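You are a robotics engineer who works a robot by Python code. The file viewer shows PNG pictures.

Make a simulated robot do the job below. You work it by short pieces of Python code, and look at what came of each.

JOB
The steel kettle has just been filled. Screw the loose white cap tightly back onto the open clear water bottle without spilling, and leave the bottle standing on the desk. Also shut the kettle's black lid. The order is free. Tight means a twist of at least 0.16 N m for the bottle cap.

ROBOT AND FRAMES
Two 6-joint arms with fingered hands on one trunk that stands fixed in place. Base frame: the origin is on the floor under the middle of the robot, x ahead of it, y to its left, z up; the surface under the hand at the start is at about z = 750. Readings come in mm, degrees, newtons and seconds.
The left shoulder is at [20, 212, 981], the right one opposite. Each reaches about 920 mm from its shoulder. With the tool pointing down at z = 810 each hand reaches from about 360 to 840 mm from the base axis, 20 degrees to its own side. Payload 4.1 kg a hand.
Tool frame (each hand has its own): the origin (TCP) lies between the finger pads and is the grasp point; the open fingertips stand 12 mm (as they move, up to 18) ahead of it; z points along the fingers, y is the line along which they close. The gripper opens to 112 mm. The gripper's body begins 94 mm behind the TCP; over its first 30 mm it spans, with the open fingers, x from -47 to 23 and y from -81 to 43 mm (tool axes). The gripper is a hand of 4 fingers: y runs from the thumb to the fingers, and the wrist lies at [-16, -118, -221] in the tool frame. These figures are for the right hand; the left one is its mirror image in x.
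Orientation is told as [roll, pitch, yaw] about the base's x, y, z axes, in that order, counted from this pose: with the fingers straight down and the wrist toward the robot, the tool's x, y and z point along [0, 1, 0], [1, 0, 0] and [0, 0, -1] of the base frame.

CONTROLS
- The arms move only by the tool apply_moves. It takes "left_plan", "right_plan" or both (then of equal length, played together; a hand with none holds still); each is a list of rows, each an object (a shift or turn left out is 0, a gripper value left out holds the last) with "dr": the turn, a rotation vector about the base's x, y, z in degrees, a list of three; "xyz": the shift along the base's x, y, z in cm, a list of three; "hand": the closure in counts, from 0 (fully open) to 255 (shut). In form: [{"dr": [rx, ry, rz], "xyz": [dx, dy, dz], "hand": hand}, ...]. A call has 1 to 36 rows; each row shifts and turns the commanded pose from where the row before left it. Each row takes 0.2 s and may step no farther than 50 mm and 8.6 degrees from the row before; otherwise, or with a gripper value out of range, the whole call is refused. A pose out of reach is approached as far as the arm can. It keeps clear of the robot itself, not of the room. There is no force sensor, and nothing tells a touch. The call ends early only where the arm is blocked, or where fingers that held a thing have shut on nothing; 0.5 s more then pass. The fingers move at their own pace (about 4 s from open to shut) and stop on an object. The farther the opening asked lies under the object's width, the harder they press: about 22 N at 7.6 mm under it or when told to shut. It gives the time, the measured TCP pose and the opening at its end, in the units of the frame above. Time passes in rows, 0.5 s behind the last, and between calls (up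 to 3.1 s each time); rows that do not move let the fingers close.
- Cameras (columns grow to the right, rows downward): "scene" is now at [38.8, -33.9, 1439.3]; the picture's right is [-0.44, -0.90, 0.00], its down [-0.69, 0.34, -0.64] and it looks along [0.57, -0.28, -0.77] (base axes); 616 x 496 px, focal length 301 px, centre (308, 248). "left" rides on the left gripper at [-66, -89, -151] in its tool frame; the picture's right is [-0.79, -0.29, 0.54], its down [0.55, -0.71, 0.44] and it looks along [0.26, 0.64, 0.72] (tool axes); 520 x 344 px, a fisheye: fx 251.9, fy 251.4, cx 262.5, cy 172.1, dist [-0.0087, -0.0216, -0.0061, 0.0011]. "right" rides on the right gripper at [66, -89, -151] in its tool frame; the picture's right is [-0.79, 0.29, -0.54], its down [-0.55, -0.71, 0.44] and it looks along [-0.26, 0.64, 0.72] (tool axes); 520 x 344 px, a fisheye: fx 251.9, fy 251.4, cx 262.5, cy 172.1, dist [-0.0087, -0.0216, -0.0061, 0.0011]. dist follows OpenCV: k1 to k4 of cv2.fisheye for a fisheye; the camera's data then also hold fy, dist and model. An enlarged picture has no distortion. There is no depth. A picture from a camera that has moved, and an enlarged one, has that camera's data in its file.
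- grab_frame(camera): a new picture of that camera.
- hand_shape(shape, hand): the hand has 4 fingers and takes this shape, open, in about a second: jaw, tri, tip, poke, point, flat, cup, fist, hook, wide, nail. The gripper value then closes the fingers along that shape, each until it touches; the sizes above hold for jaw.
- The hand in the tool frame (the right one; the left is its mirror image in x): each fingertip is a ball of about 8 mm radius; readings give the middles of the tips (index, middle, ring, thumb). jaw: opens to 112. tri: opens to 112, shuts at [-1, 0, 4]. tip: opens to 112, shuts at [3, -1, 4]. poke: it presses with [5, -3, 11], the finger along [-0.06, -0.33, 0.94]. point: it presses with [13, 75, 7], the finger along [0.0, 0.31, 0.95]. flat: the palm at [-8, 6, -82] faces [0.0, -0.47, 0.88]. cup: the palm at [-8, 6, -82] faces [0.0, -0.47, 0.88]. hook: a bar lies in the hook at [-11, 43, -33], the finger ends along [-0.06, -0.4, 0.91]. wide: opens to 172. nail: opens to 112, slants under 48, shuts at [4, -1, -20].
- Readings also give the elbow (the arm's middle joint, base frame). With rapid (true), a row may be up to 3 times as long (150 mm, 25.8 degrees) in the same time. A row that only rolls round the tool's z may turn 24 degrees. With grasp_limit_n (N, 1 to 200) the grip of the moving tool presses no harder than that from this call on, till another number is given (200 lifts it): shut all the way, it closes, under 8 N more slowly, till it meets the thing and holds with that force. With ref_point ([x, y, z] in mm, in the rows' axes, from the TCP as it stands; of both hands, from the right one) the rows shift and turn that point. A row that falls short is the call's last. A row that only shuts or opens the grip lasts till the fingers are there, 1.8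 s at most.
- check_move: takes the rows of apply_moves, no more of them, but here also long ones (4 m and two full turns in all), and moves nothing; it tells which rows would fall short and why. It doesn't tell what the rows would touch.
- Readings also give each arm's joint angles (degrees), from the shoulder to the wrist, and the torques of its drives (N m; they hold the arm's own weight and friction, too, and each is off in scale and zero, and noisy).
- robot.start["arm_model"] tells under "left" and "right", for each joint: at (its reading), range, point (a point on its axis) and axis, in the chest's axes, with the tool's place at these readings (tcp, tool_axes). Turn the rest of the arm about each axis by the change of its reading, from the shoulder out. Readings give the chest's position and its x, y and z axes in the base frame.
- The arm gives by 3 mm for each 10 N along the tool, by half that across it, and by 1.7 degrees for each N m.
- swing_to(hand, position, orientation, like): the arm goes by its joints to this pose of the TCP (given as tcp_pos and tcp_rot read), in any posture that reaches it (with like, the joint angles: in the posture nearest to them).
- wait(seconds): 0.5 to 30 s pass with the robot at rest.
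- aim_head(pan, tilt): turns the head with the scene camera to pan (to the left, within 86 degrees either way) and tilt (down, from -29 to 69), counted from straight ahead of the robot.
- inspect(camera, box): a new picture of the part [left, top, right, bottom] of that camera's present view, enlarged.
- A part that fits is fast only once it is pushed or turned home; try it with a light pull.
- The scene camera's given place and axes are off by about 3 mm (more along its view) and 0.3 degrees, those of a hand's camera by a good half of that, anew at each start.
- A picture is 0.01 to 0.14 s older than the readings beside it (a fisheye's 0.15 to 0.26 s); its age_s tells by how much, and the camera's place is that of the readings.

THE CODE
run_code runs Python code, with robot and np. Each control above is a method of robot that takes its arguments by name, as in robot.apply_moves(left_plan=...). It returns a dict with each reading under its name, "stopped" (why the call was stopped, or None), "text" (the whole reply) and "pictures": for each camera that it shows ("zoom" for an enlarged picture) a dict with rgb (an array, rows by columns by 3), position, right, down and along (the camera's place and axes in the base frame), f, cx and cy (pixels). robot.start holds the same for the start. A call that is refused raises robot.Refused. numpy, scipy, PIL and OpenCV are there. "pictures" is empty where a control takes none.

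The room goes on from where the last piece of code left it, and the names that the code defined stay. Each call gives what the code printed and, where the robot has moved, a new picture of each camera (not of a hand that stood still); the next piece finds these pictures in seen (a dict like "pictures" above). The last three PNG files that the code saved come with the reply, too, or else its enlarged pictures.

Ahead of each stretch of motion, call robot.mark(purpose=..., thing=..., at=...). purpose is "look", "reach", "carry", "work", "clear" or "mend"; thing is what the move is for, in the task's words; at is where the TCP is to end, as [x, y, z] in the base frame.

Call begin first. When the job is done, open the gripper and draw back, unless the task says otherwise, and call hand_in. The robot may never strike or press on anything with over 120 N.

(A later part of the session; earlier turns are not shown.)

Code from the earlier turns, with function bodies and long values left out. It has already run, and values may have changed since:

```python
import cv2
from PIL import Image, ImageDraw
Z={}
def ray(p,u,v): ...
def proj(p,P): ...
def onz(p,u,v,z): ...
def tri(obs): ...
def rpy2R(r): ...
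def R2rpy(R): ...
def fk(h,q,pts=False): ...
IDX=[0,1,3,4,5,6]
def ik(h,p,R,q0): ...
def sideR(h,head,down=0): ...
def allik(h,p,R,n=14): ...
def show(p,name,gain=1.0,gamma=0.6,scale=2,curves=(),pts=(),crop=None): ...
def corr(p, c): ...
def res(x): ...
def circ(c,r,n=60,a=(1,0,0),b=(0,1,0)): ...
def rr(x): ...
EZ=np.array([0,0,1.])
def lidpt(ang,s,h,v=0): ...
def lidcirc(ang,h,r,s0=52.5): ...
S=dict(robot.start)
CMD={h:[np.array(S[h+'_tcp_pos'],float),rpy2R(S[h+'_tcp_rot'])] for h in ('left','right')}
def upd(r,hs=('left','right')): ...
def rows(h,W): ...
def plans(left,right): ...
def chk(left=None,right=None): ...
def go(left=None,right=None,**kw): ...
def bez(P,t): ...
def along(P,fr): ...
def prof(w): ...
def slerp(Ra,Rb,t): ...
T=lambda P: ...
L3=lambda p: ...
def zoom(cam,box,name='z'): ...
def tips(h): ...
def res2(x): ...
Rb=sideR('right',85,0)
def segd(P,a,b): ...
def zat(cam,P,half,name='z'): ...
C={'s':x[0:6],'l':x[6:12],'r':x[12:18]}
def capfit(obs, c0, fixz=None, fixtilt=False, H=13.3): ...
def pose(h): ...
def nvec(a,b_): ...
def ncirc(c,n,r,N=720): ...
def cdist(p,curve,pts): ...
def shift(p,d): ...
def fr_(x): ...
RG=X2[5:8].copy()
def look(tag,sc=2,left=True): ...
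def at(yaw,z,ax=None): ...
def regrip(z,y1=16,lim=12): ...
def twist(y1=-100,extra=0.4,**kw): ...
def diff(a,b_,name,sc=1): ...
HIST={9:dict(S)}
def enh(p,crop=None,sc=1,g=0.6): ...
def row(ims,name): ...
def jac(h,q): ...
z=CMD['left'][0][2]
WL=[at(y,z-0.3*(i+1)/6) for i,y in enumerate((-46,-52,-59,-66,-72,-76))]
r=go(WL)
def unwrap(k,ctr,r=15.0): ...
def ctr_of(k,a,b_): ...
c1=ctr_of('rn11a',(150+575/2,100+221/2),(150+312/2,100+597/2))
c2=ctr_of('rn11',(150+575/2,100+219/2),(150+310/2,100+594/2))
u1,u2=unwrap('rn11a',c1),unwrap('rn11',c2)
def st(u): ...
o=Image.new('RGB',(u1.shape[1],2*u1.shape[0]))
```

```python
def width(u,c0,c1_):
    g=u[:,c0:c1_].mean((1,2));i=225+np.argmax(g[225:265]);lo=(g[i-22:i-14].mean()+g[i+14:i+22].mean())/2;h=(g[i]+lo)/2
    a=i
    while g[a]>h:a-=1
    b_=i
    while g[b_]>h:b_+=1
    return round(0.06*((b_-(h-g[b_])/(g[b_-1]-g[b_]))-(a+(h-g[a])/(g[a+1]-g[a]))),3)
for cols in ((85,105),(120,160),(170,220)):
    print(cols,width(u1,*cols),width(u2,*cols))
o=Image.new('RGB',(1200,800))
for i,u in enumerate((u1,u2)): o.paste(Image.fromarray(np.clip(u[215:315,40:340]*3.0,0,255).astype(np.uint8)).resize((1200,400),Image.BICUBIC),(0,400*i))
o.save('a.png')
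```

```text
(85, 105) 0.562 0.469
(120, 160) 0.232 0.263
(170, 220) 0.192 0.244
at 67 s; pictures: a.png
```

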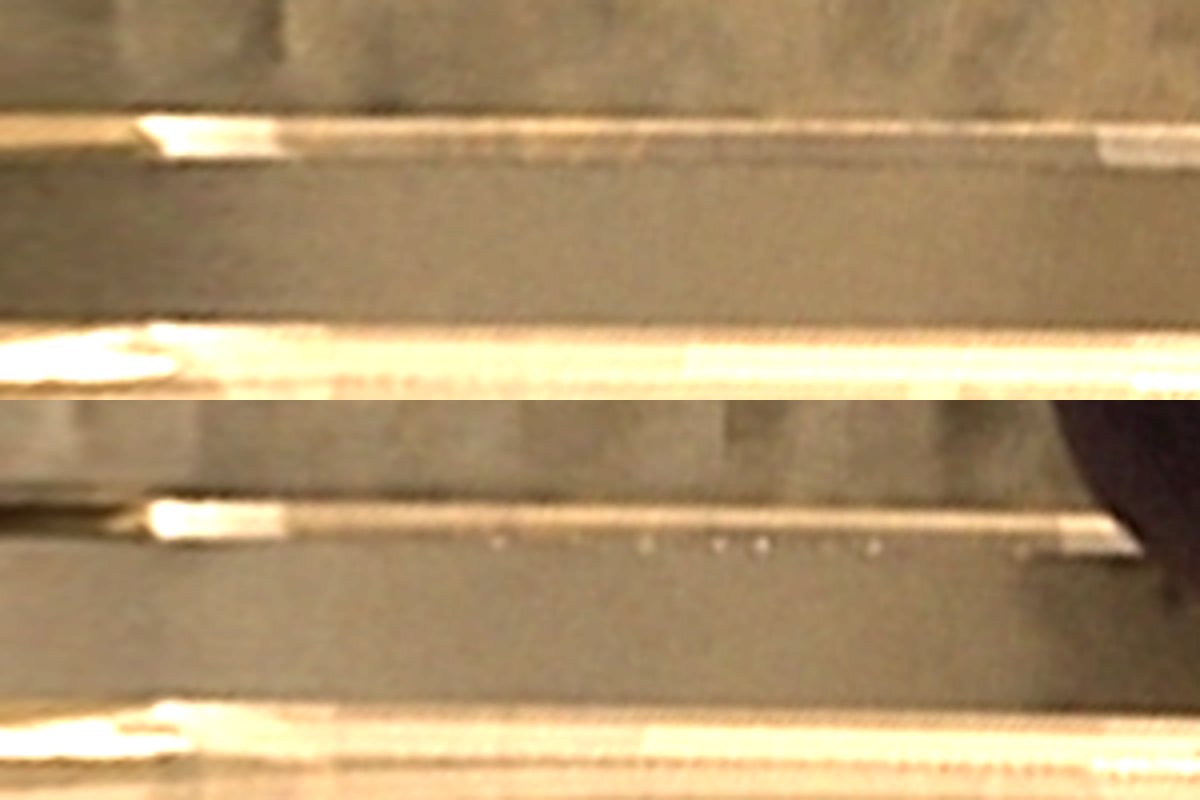

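```python
z=CMD['left'][0][2]
WL=[at(y,z) for y in (-80,-86,-92,-96)]
robot.mark(purpose='work',thing="white cap",at=L3(WL[-1][0]))
r=go(WL);upd(r,['right']);HIST[12]=dict(S)
look('12',1);zoom('right',[235,210,385,320],'lab12')
row([enh(Z[k],(150,100,470,420),2) for k in ('rn11','rn12')],'a')
row([enh(Z[k],(100,80,420,400),2) for k in ('ln11','ln12')],'b')
diff('lab11','lab12','c')
```

```text
cmd left [ 448.11 -321.27  950.1 ] [  0.   0. -96.]
t 68.5 stopped None
  left tcp_pos [447.8, -324.3, 950.1]
  left tcp_rot [0.1, -0.5, -96.0]
  left grip_width 17.9
  left fingertips [[-7.2, 18.1, 4.2], [10.2, 18.2, 4.2], [28.2, -24.2, -63.4], [1.7, -21.0, 3.6]]
  left joint angles [-50.4, 71.9, 0.0, 31.6, 15.0, 66.1, -50.0]
  left joint torques [-2.08, -23.44, 1.1, -6.66, -0.87, 0.18, -0.26]
t 68.5 stopped None
  right tcp_pos [447.5, -320.5, 878.6]
  right tcp_rot [90.1, -0.1, -5.4]
  right grip_width 48.4
  right fingertips [[8.8, 32.4, 3.5], [-11.0, 32.4, 3.4], [-30.9, 32.8, 0.4], [0.1, -31.8, 3.2]]
  right joint angles [48.0, 45.8, 0.0, 96.0, 78.0, 80.9, -65.1]
  right joint torques [-2.47, -16.69, -0.15, -2.71, 0.45, 1.67, -0.1]
at 68 s; pictures: scene, left, a.png, b.png, c.png
```

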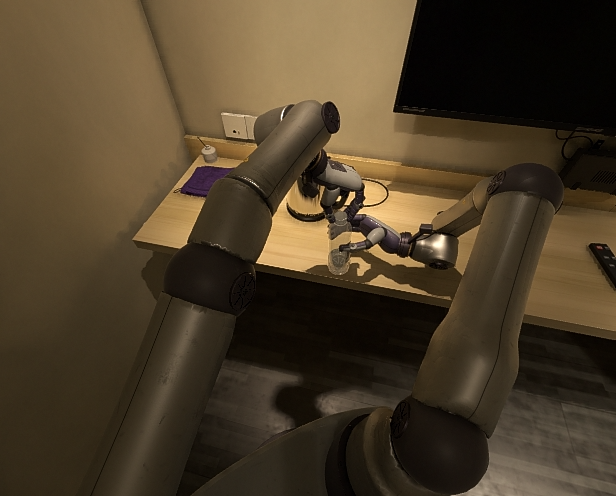

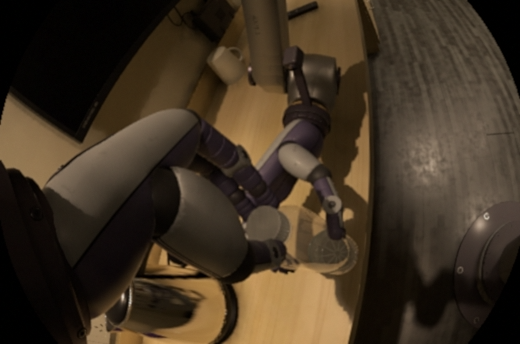

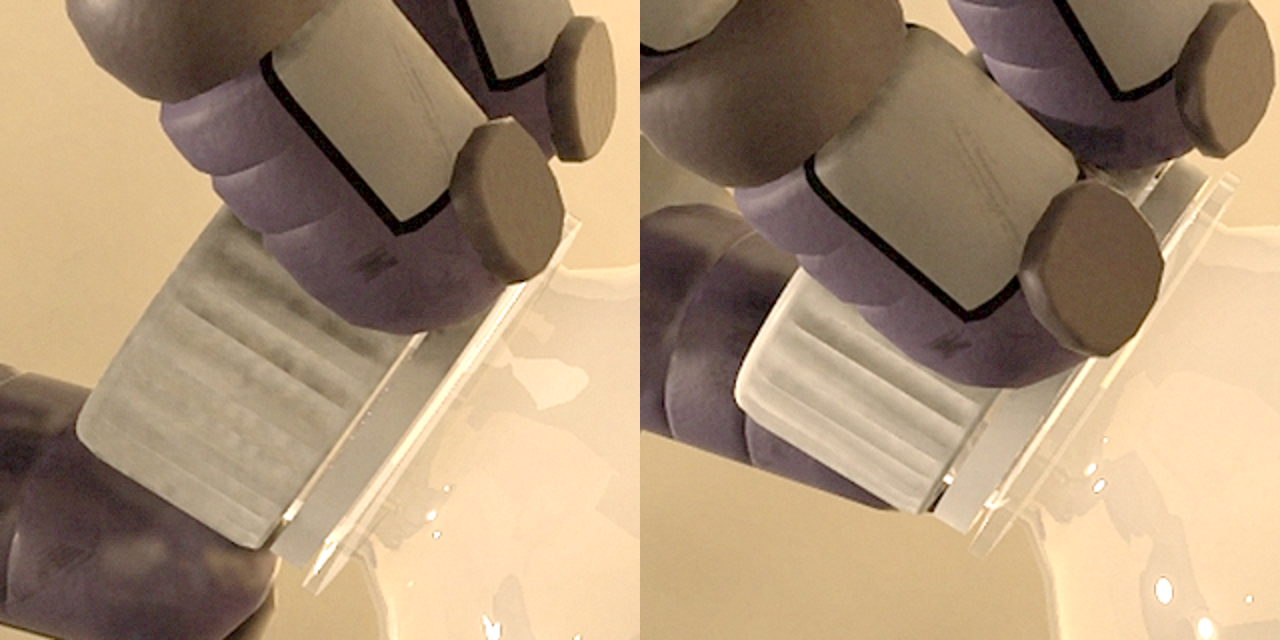

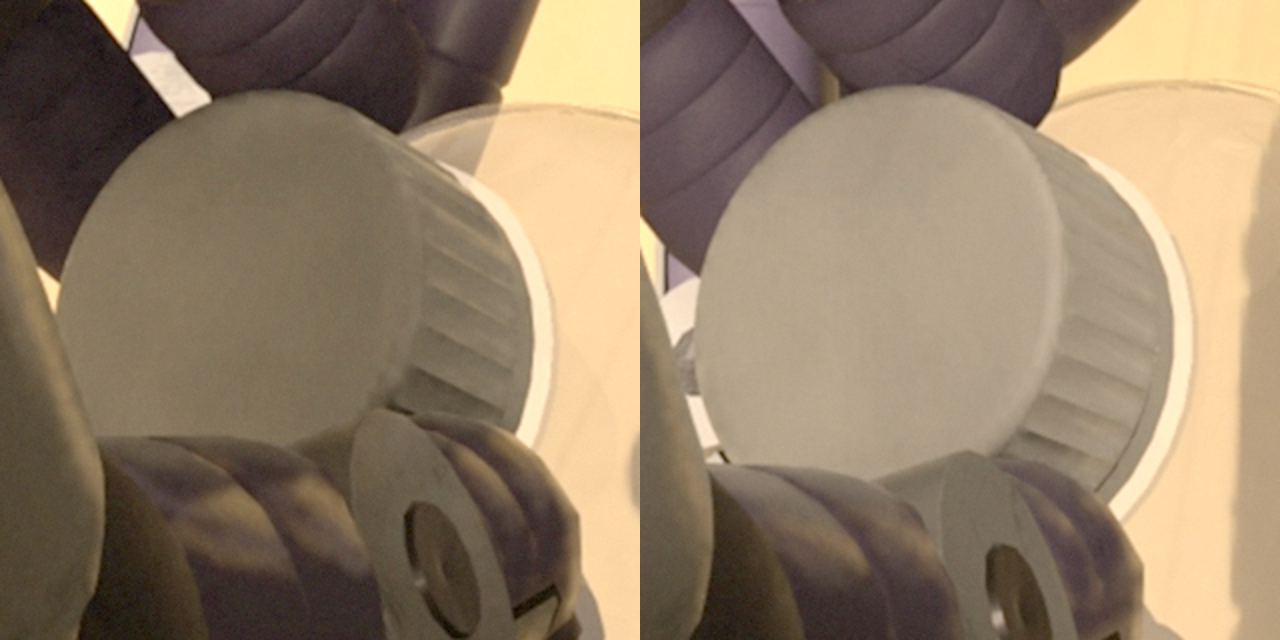

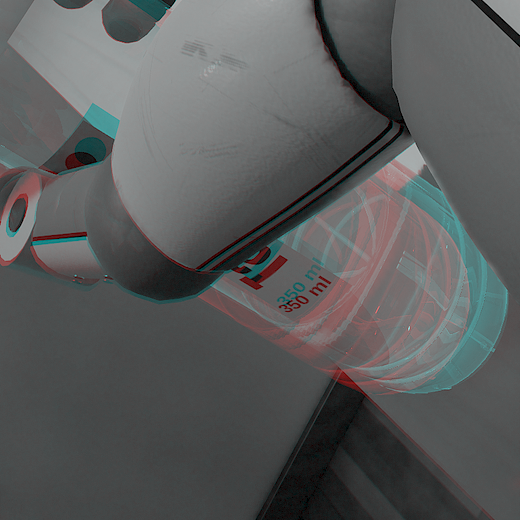

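```python
zoom('scene',[295,200,380,285],'sb12');diff('sb0','sb12','a',2)
show(Z['sb12'],'b',scale=2)
show(zoom('left',[270,190,380,300]),'c',scale=2)
```

```text
at 68 s; pictures: a.png, b.png, c.png
```

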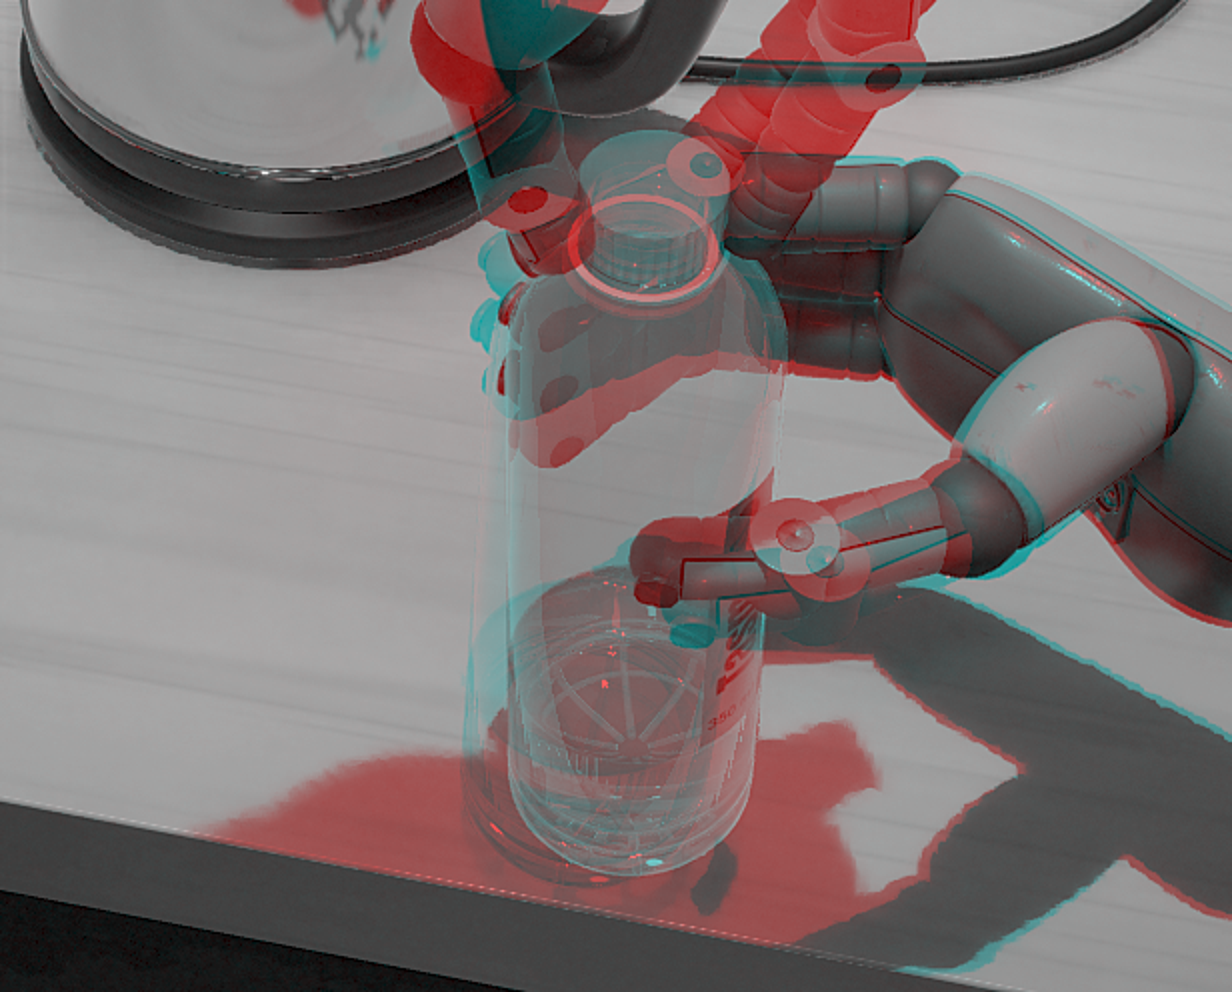

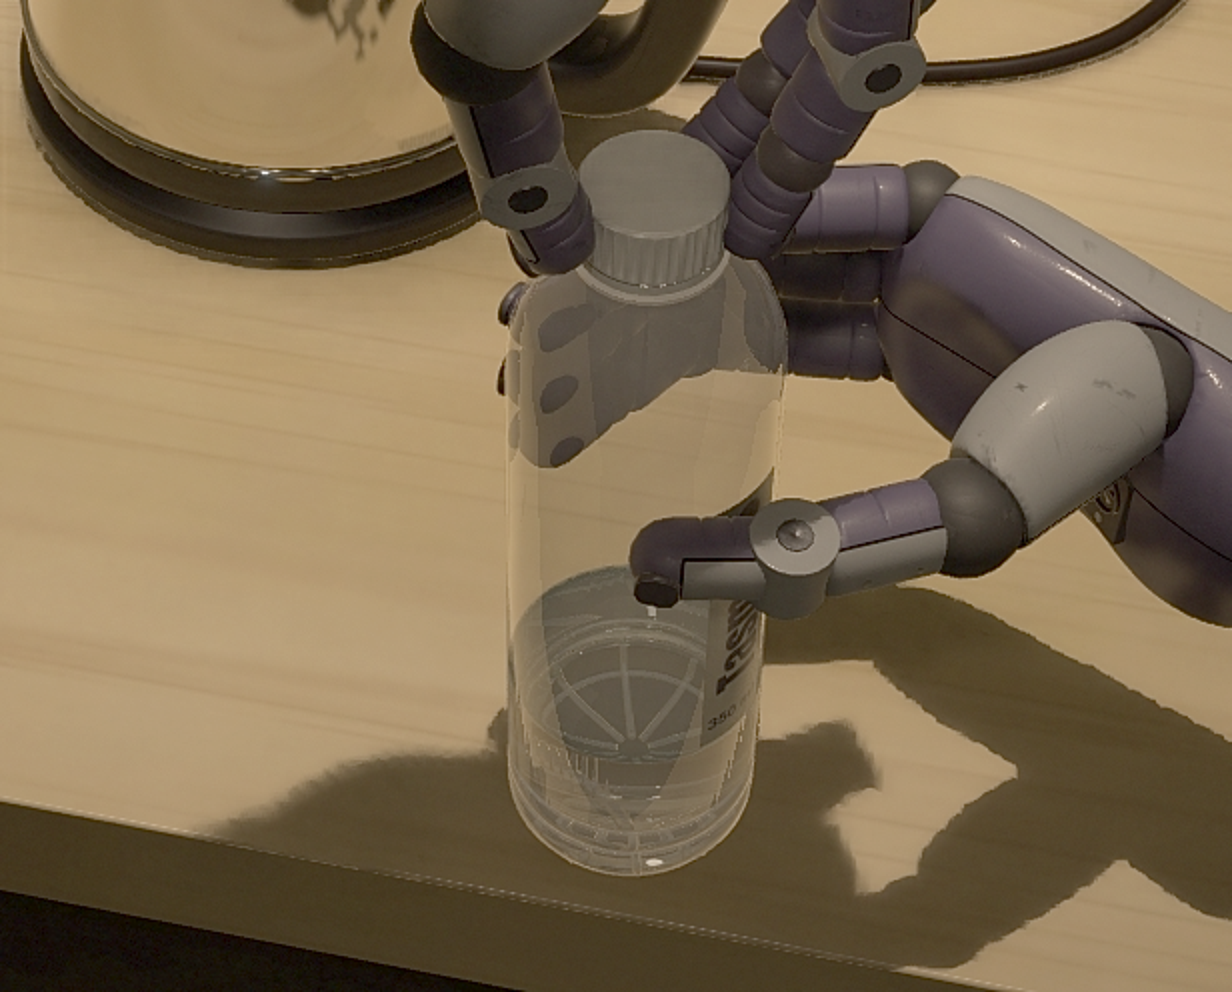

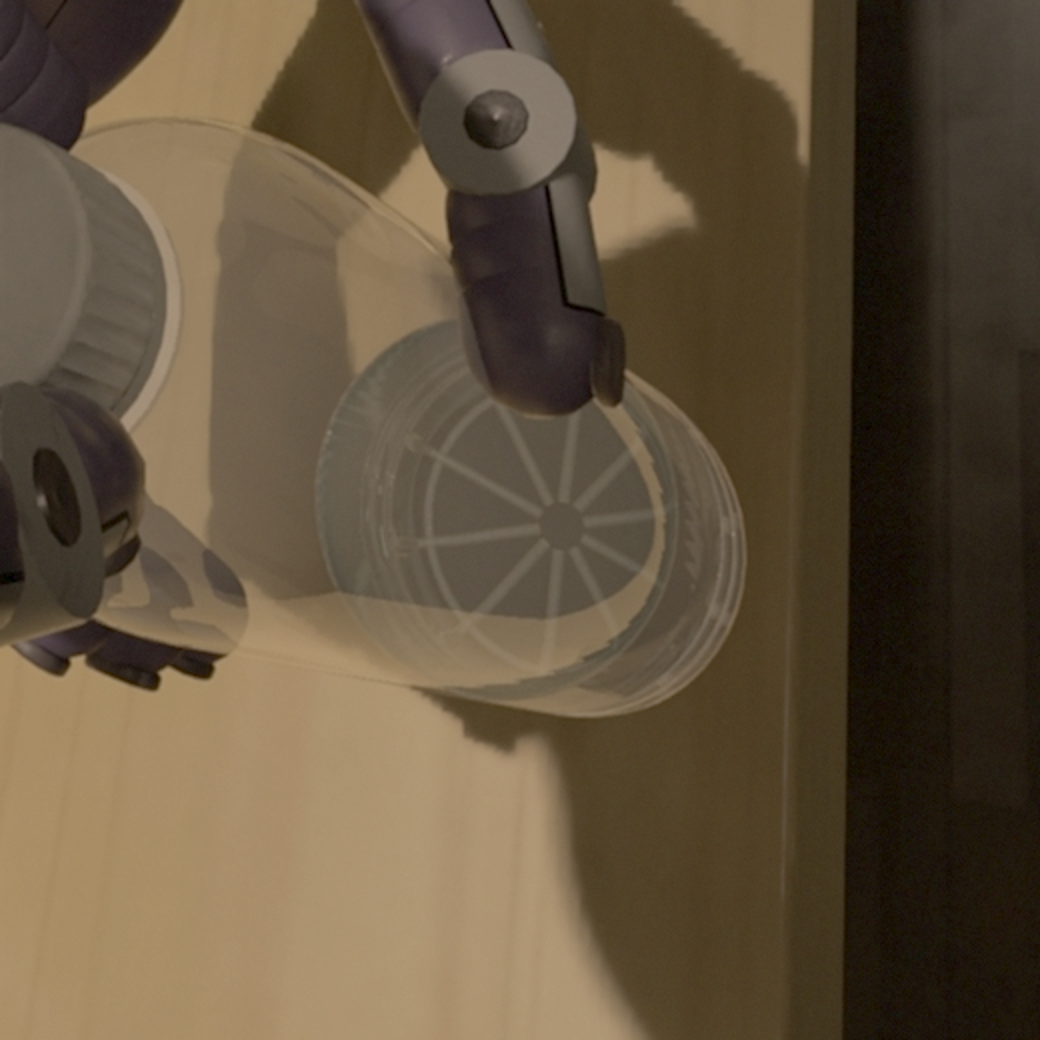

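```python
l0,RL0=CMD['left'];p0=CMD['right'][0]
lend=np.array([455,-215,1060.]);Rend=rpy2R([0,0,-55])
fr=prof([5,10,15,20,22,22,20,16,10,5])
WL=[(l0,RL0,140)]+[(p,slerp(RL0,Rend,f),round(140*(1-f))) for p,f in zip(along([l0,l0+EZ*70,lend-[0,60,10],lend],fr),fr)]
dy=[0,-1.5,-3,-4,-4.5,-4.5,-4.5,-4.5,-4.5,-4.5,-4.5];hh=[None,None,None,None,None,140,130,120,108,95,80]
WR=[(p0+np.array([0.1*d,d,0]),Rb,h_) for d,h_ in zip(dy,hh)]
txt=robot.check_move(**plans(WL,WR))['text'];print(txt[:200],max(np.linalg.norm(r_['dr']) for r_ in rows('left',WL)))
assert 'every row is in reach' in txt
robot.mark(purpose='clear',thing="white cap and clear water bottle",at=L3(lend))
r=go(WL,WR)
zoom('scene',[295,200,380,285],'sb13');show(Z['sb13'],'b',scale=1)
show(zoom('right',[130,118,230,218]),'a',scale=1,gain=1.6)
```

```text
every row is in reach
left fingertips at the last pose, as now bent (base frame): [[459.0, -235.0, 1054.0], [474.0, -224.0, 1055.0], [464.0, -180.0, 1122.0], [445.0, -198.0, 1056.0]]
right fingertips  6.220689655172418
cmd left [ 455. -215. 1060.] [  0.   0. -55.]
cmd right [ 447.24 -326.67  878.  ] [90.  0. -5.]
t 72.8 stopped None
  left tcp_pos [454.9, -216.2, 1058.8]
  left tcp_rot [-0.2, 0.0, -55.3]
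  left grip_width 109.7
  left fingertips [[-11.9, 63.3, 3.7], [12.0, 62.6, 4.7], [26.8, -22.1, -45.4], [-0.5, -63.9, 2.0]]
  left joint angles [-52.9, 42.6, 0.0, 73.6, -13.1, 43.3, 2.0]
  left joint torques [-2.29, -17.22, 1.05, -7.43, -0.91, -0.95, 0.04]
  right tcp_pos [447.1, -326.8, 879.2]
  right tcp_rot [90.1, 0.0, -5.0]
  right grip_width 76.8
  right fingertips [[10.0, 44.8, 5.2], [-11.1, 46.3, 4.4], [-33.8, 46.9, 0.1], [-0.1, -47.2, 2.5]]
  right joint angles [48.3, 46.0, 0.0, 94.8, 77.1, 81.6, -64.1]
  right joint torques [-3.23, -16.72, -0.19, -2.12, 0.94, 2.0, -0.13]
at 73 s; pictures: scene, right, left, b.png, a.png
```

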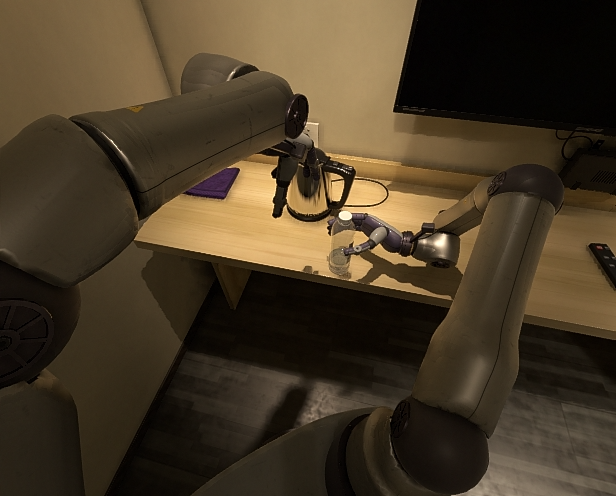

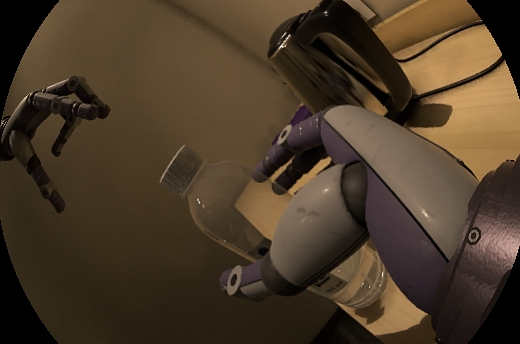

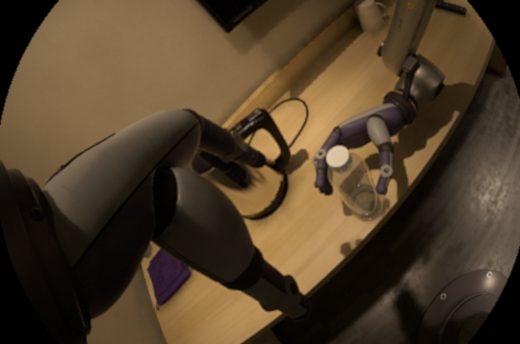

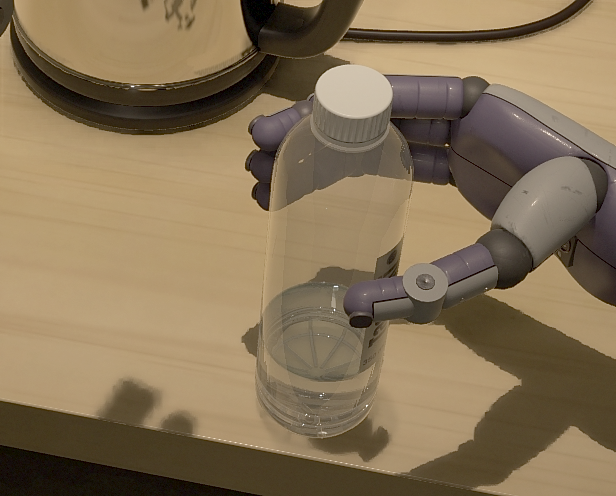

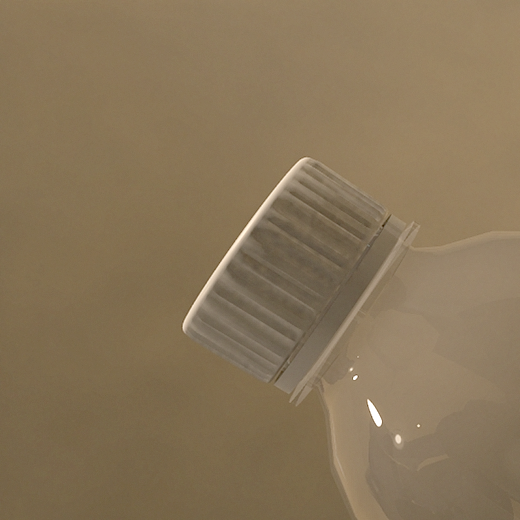

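```python
p0=CMD['right'][0];zb=Rb[:,2]
rend=p0-zb*125+EZ*45+[-15,0,0]
fr=prof([1,3,6,12,18,22,22,20,16,10,5])
WR=[(p,Rb,0) for p in along([p0,p0-zb*80,rend],fr)]
txt=robot.check_move(**plans(None,WR))['text'];print(txt[:200])
assert 'every row is in reach' in txt
robot.mark(purpose='clear',thing="clear water bottle",at=L3(rend))
r=go(right=WR)
show(zoom('scene',[280,135,390,285]),'a',scale=2)
show(zat('right',[680,-390,930],70),'b',scale=1,gain=1.5)
show(zat('left',[448,-333,860],55),'c',scale=1)
```

```text
every row is in reach
right fingertips at the last pose, as now bent (base frame): [[467.0, -450.0, 934.0], [468.0, -451.0, 913.0], [468.0, -455.0, 891.0], [375.0, -444.0, 924.0]]
cmd right [ 421.35 -451.2   923.  ] [90.  0. -5.]
t 75.5 stopped None
  right tcp_pos [422.1, -450.5, 923.3]
  right tcp_rot [90.1, 0.0, -5.0]
  right grip_width 106.5
  right fingertips [[11.9, 61.7, 3.8], [-11.0, 64.6, 4.5], [-34.2, 64.2, -0.6], [-0.5, -63.9, 3.0]]
  right joint angles [57.2, 44.2, 0.0, 75.0, 70.6, 94.2, -45.4]
  right joint torques [-2.57, -17.77, -0.16, -3.8, 1.31, 1.69, -0.09]
at 75 s; pictures: scene, right, a.png, b.png, c.png
```

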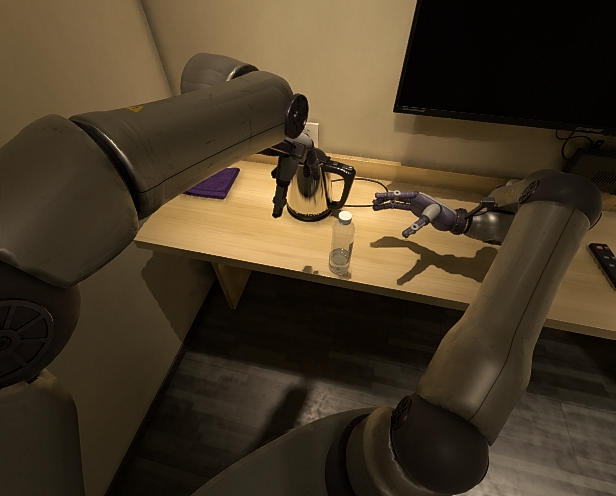

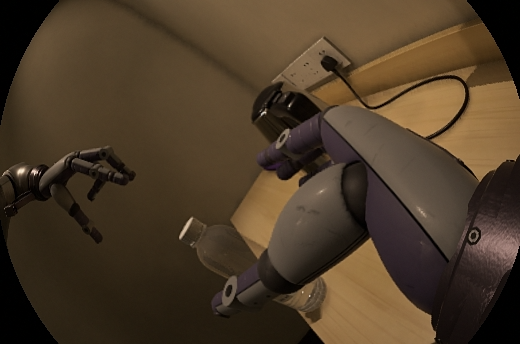

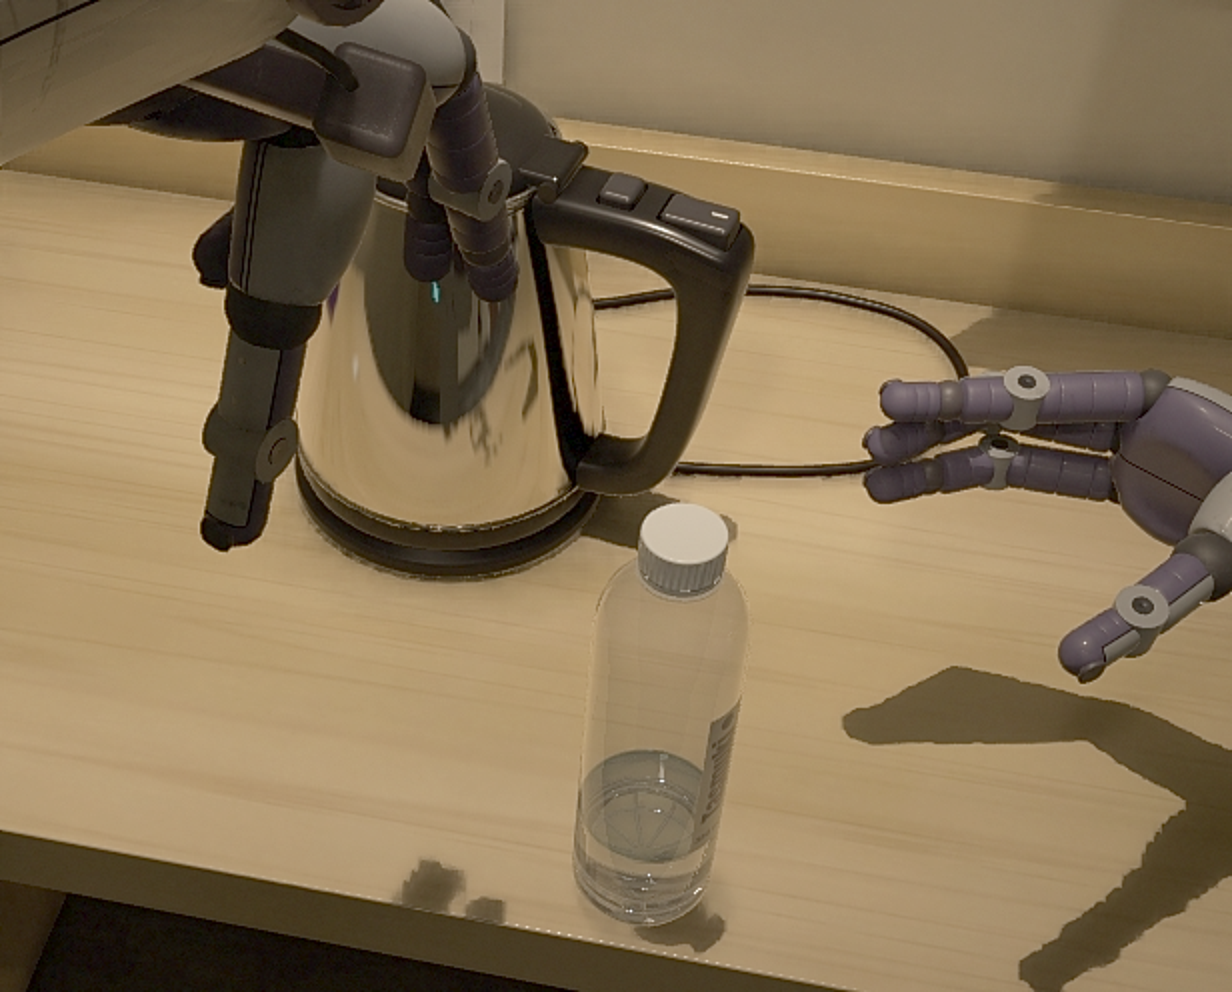

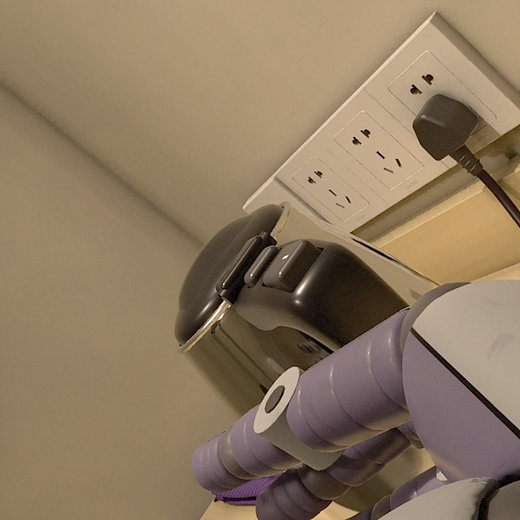

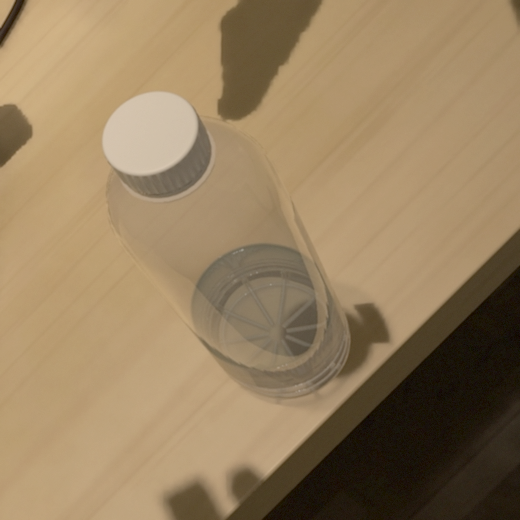

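Request:
hand_in()

```text
Handed in.
```

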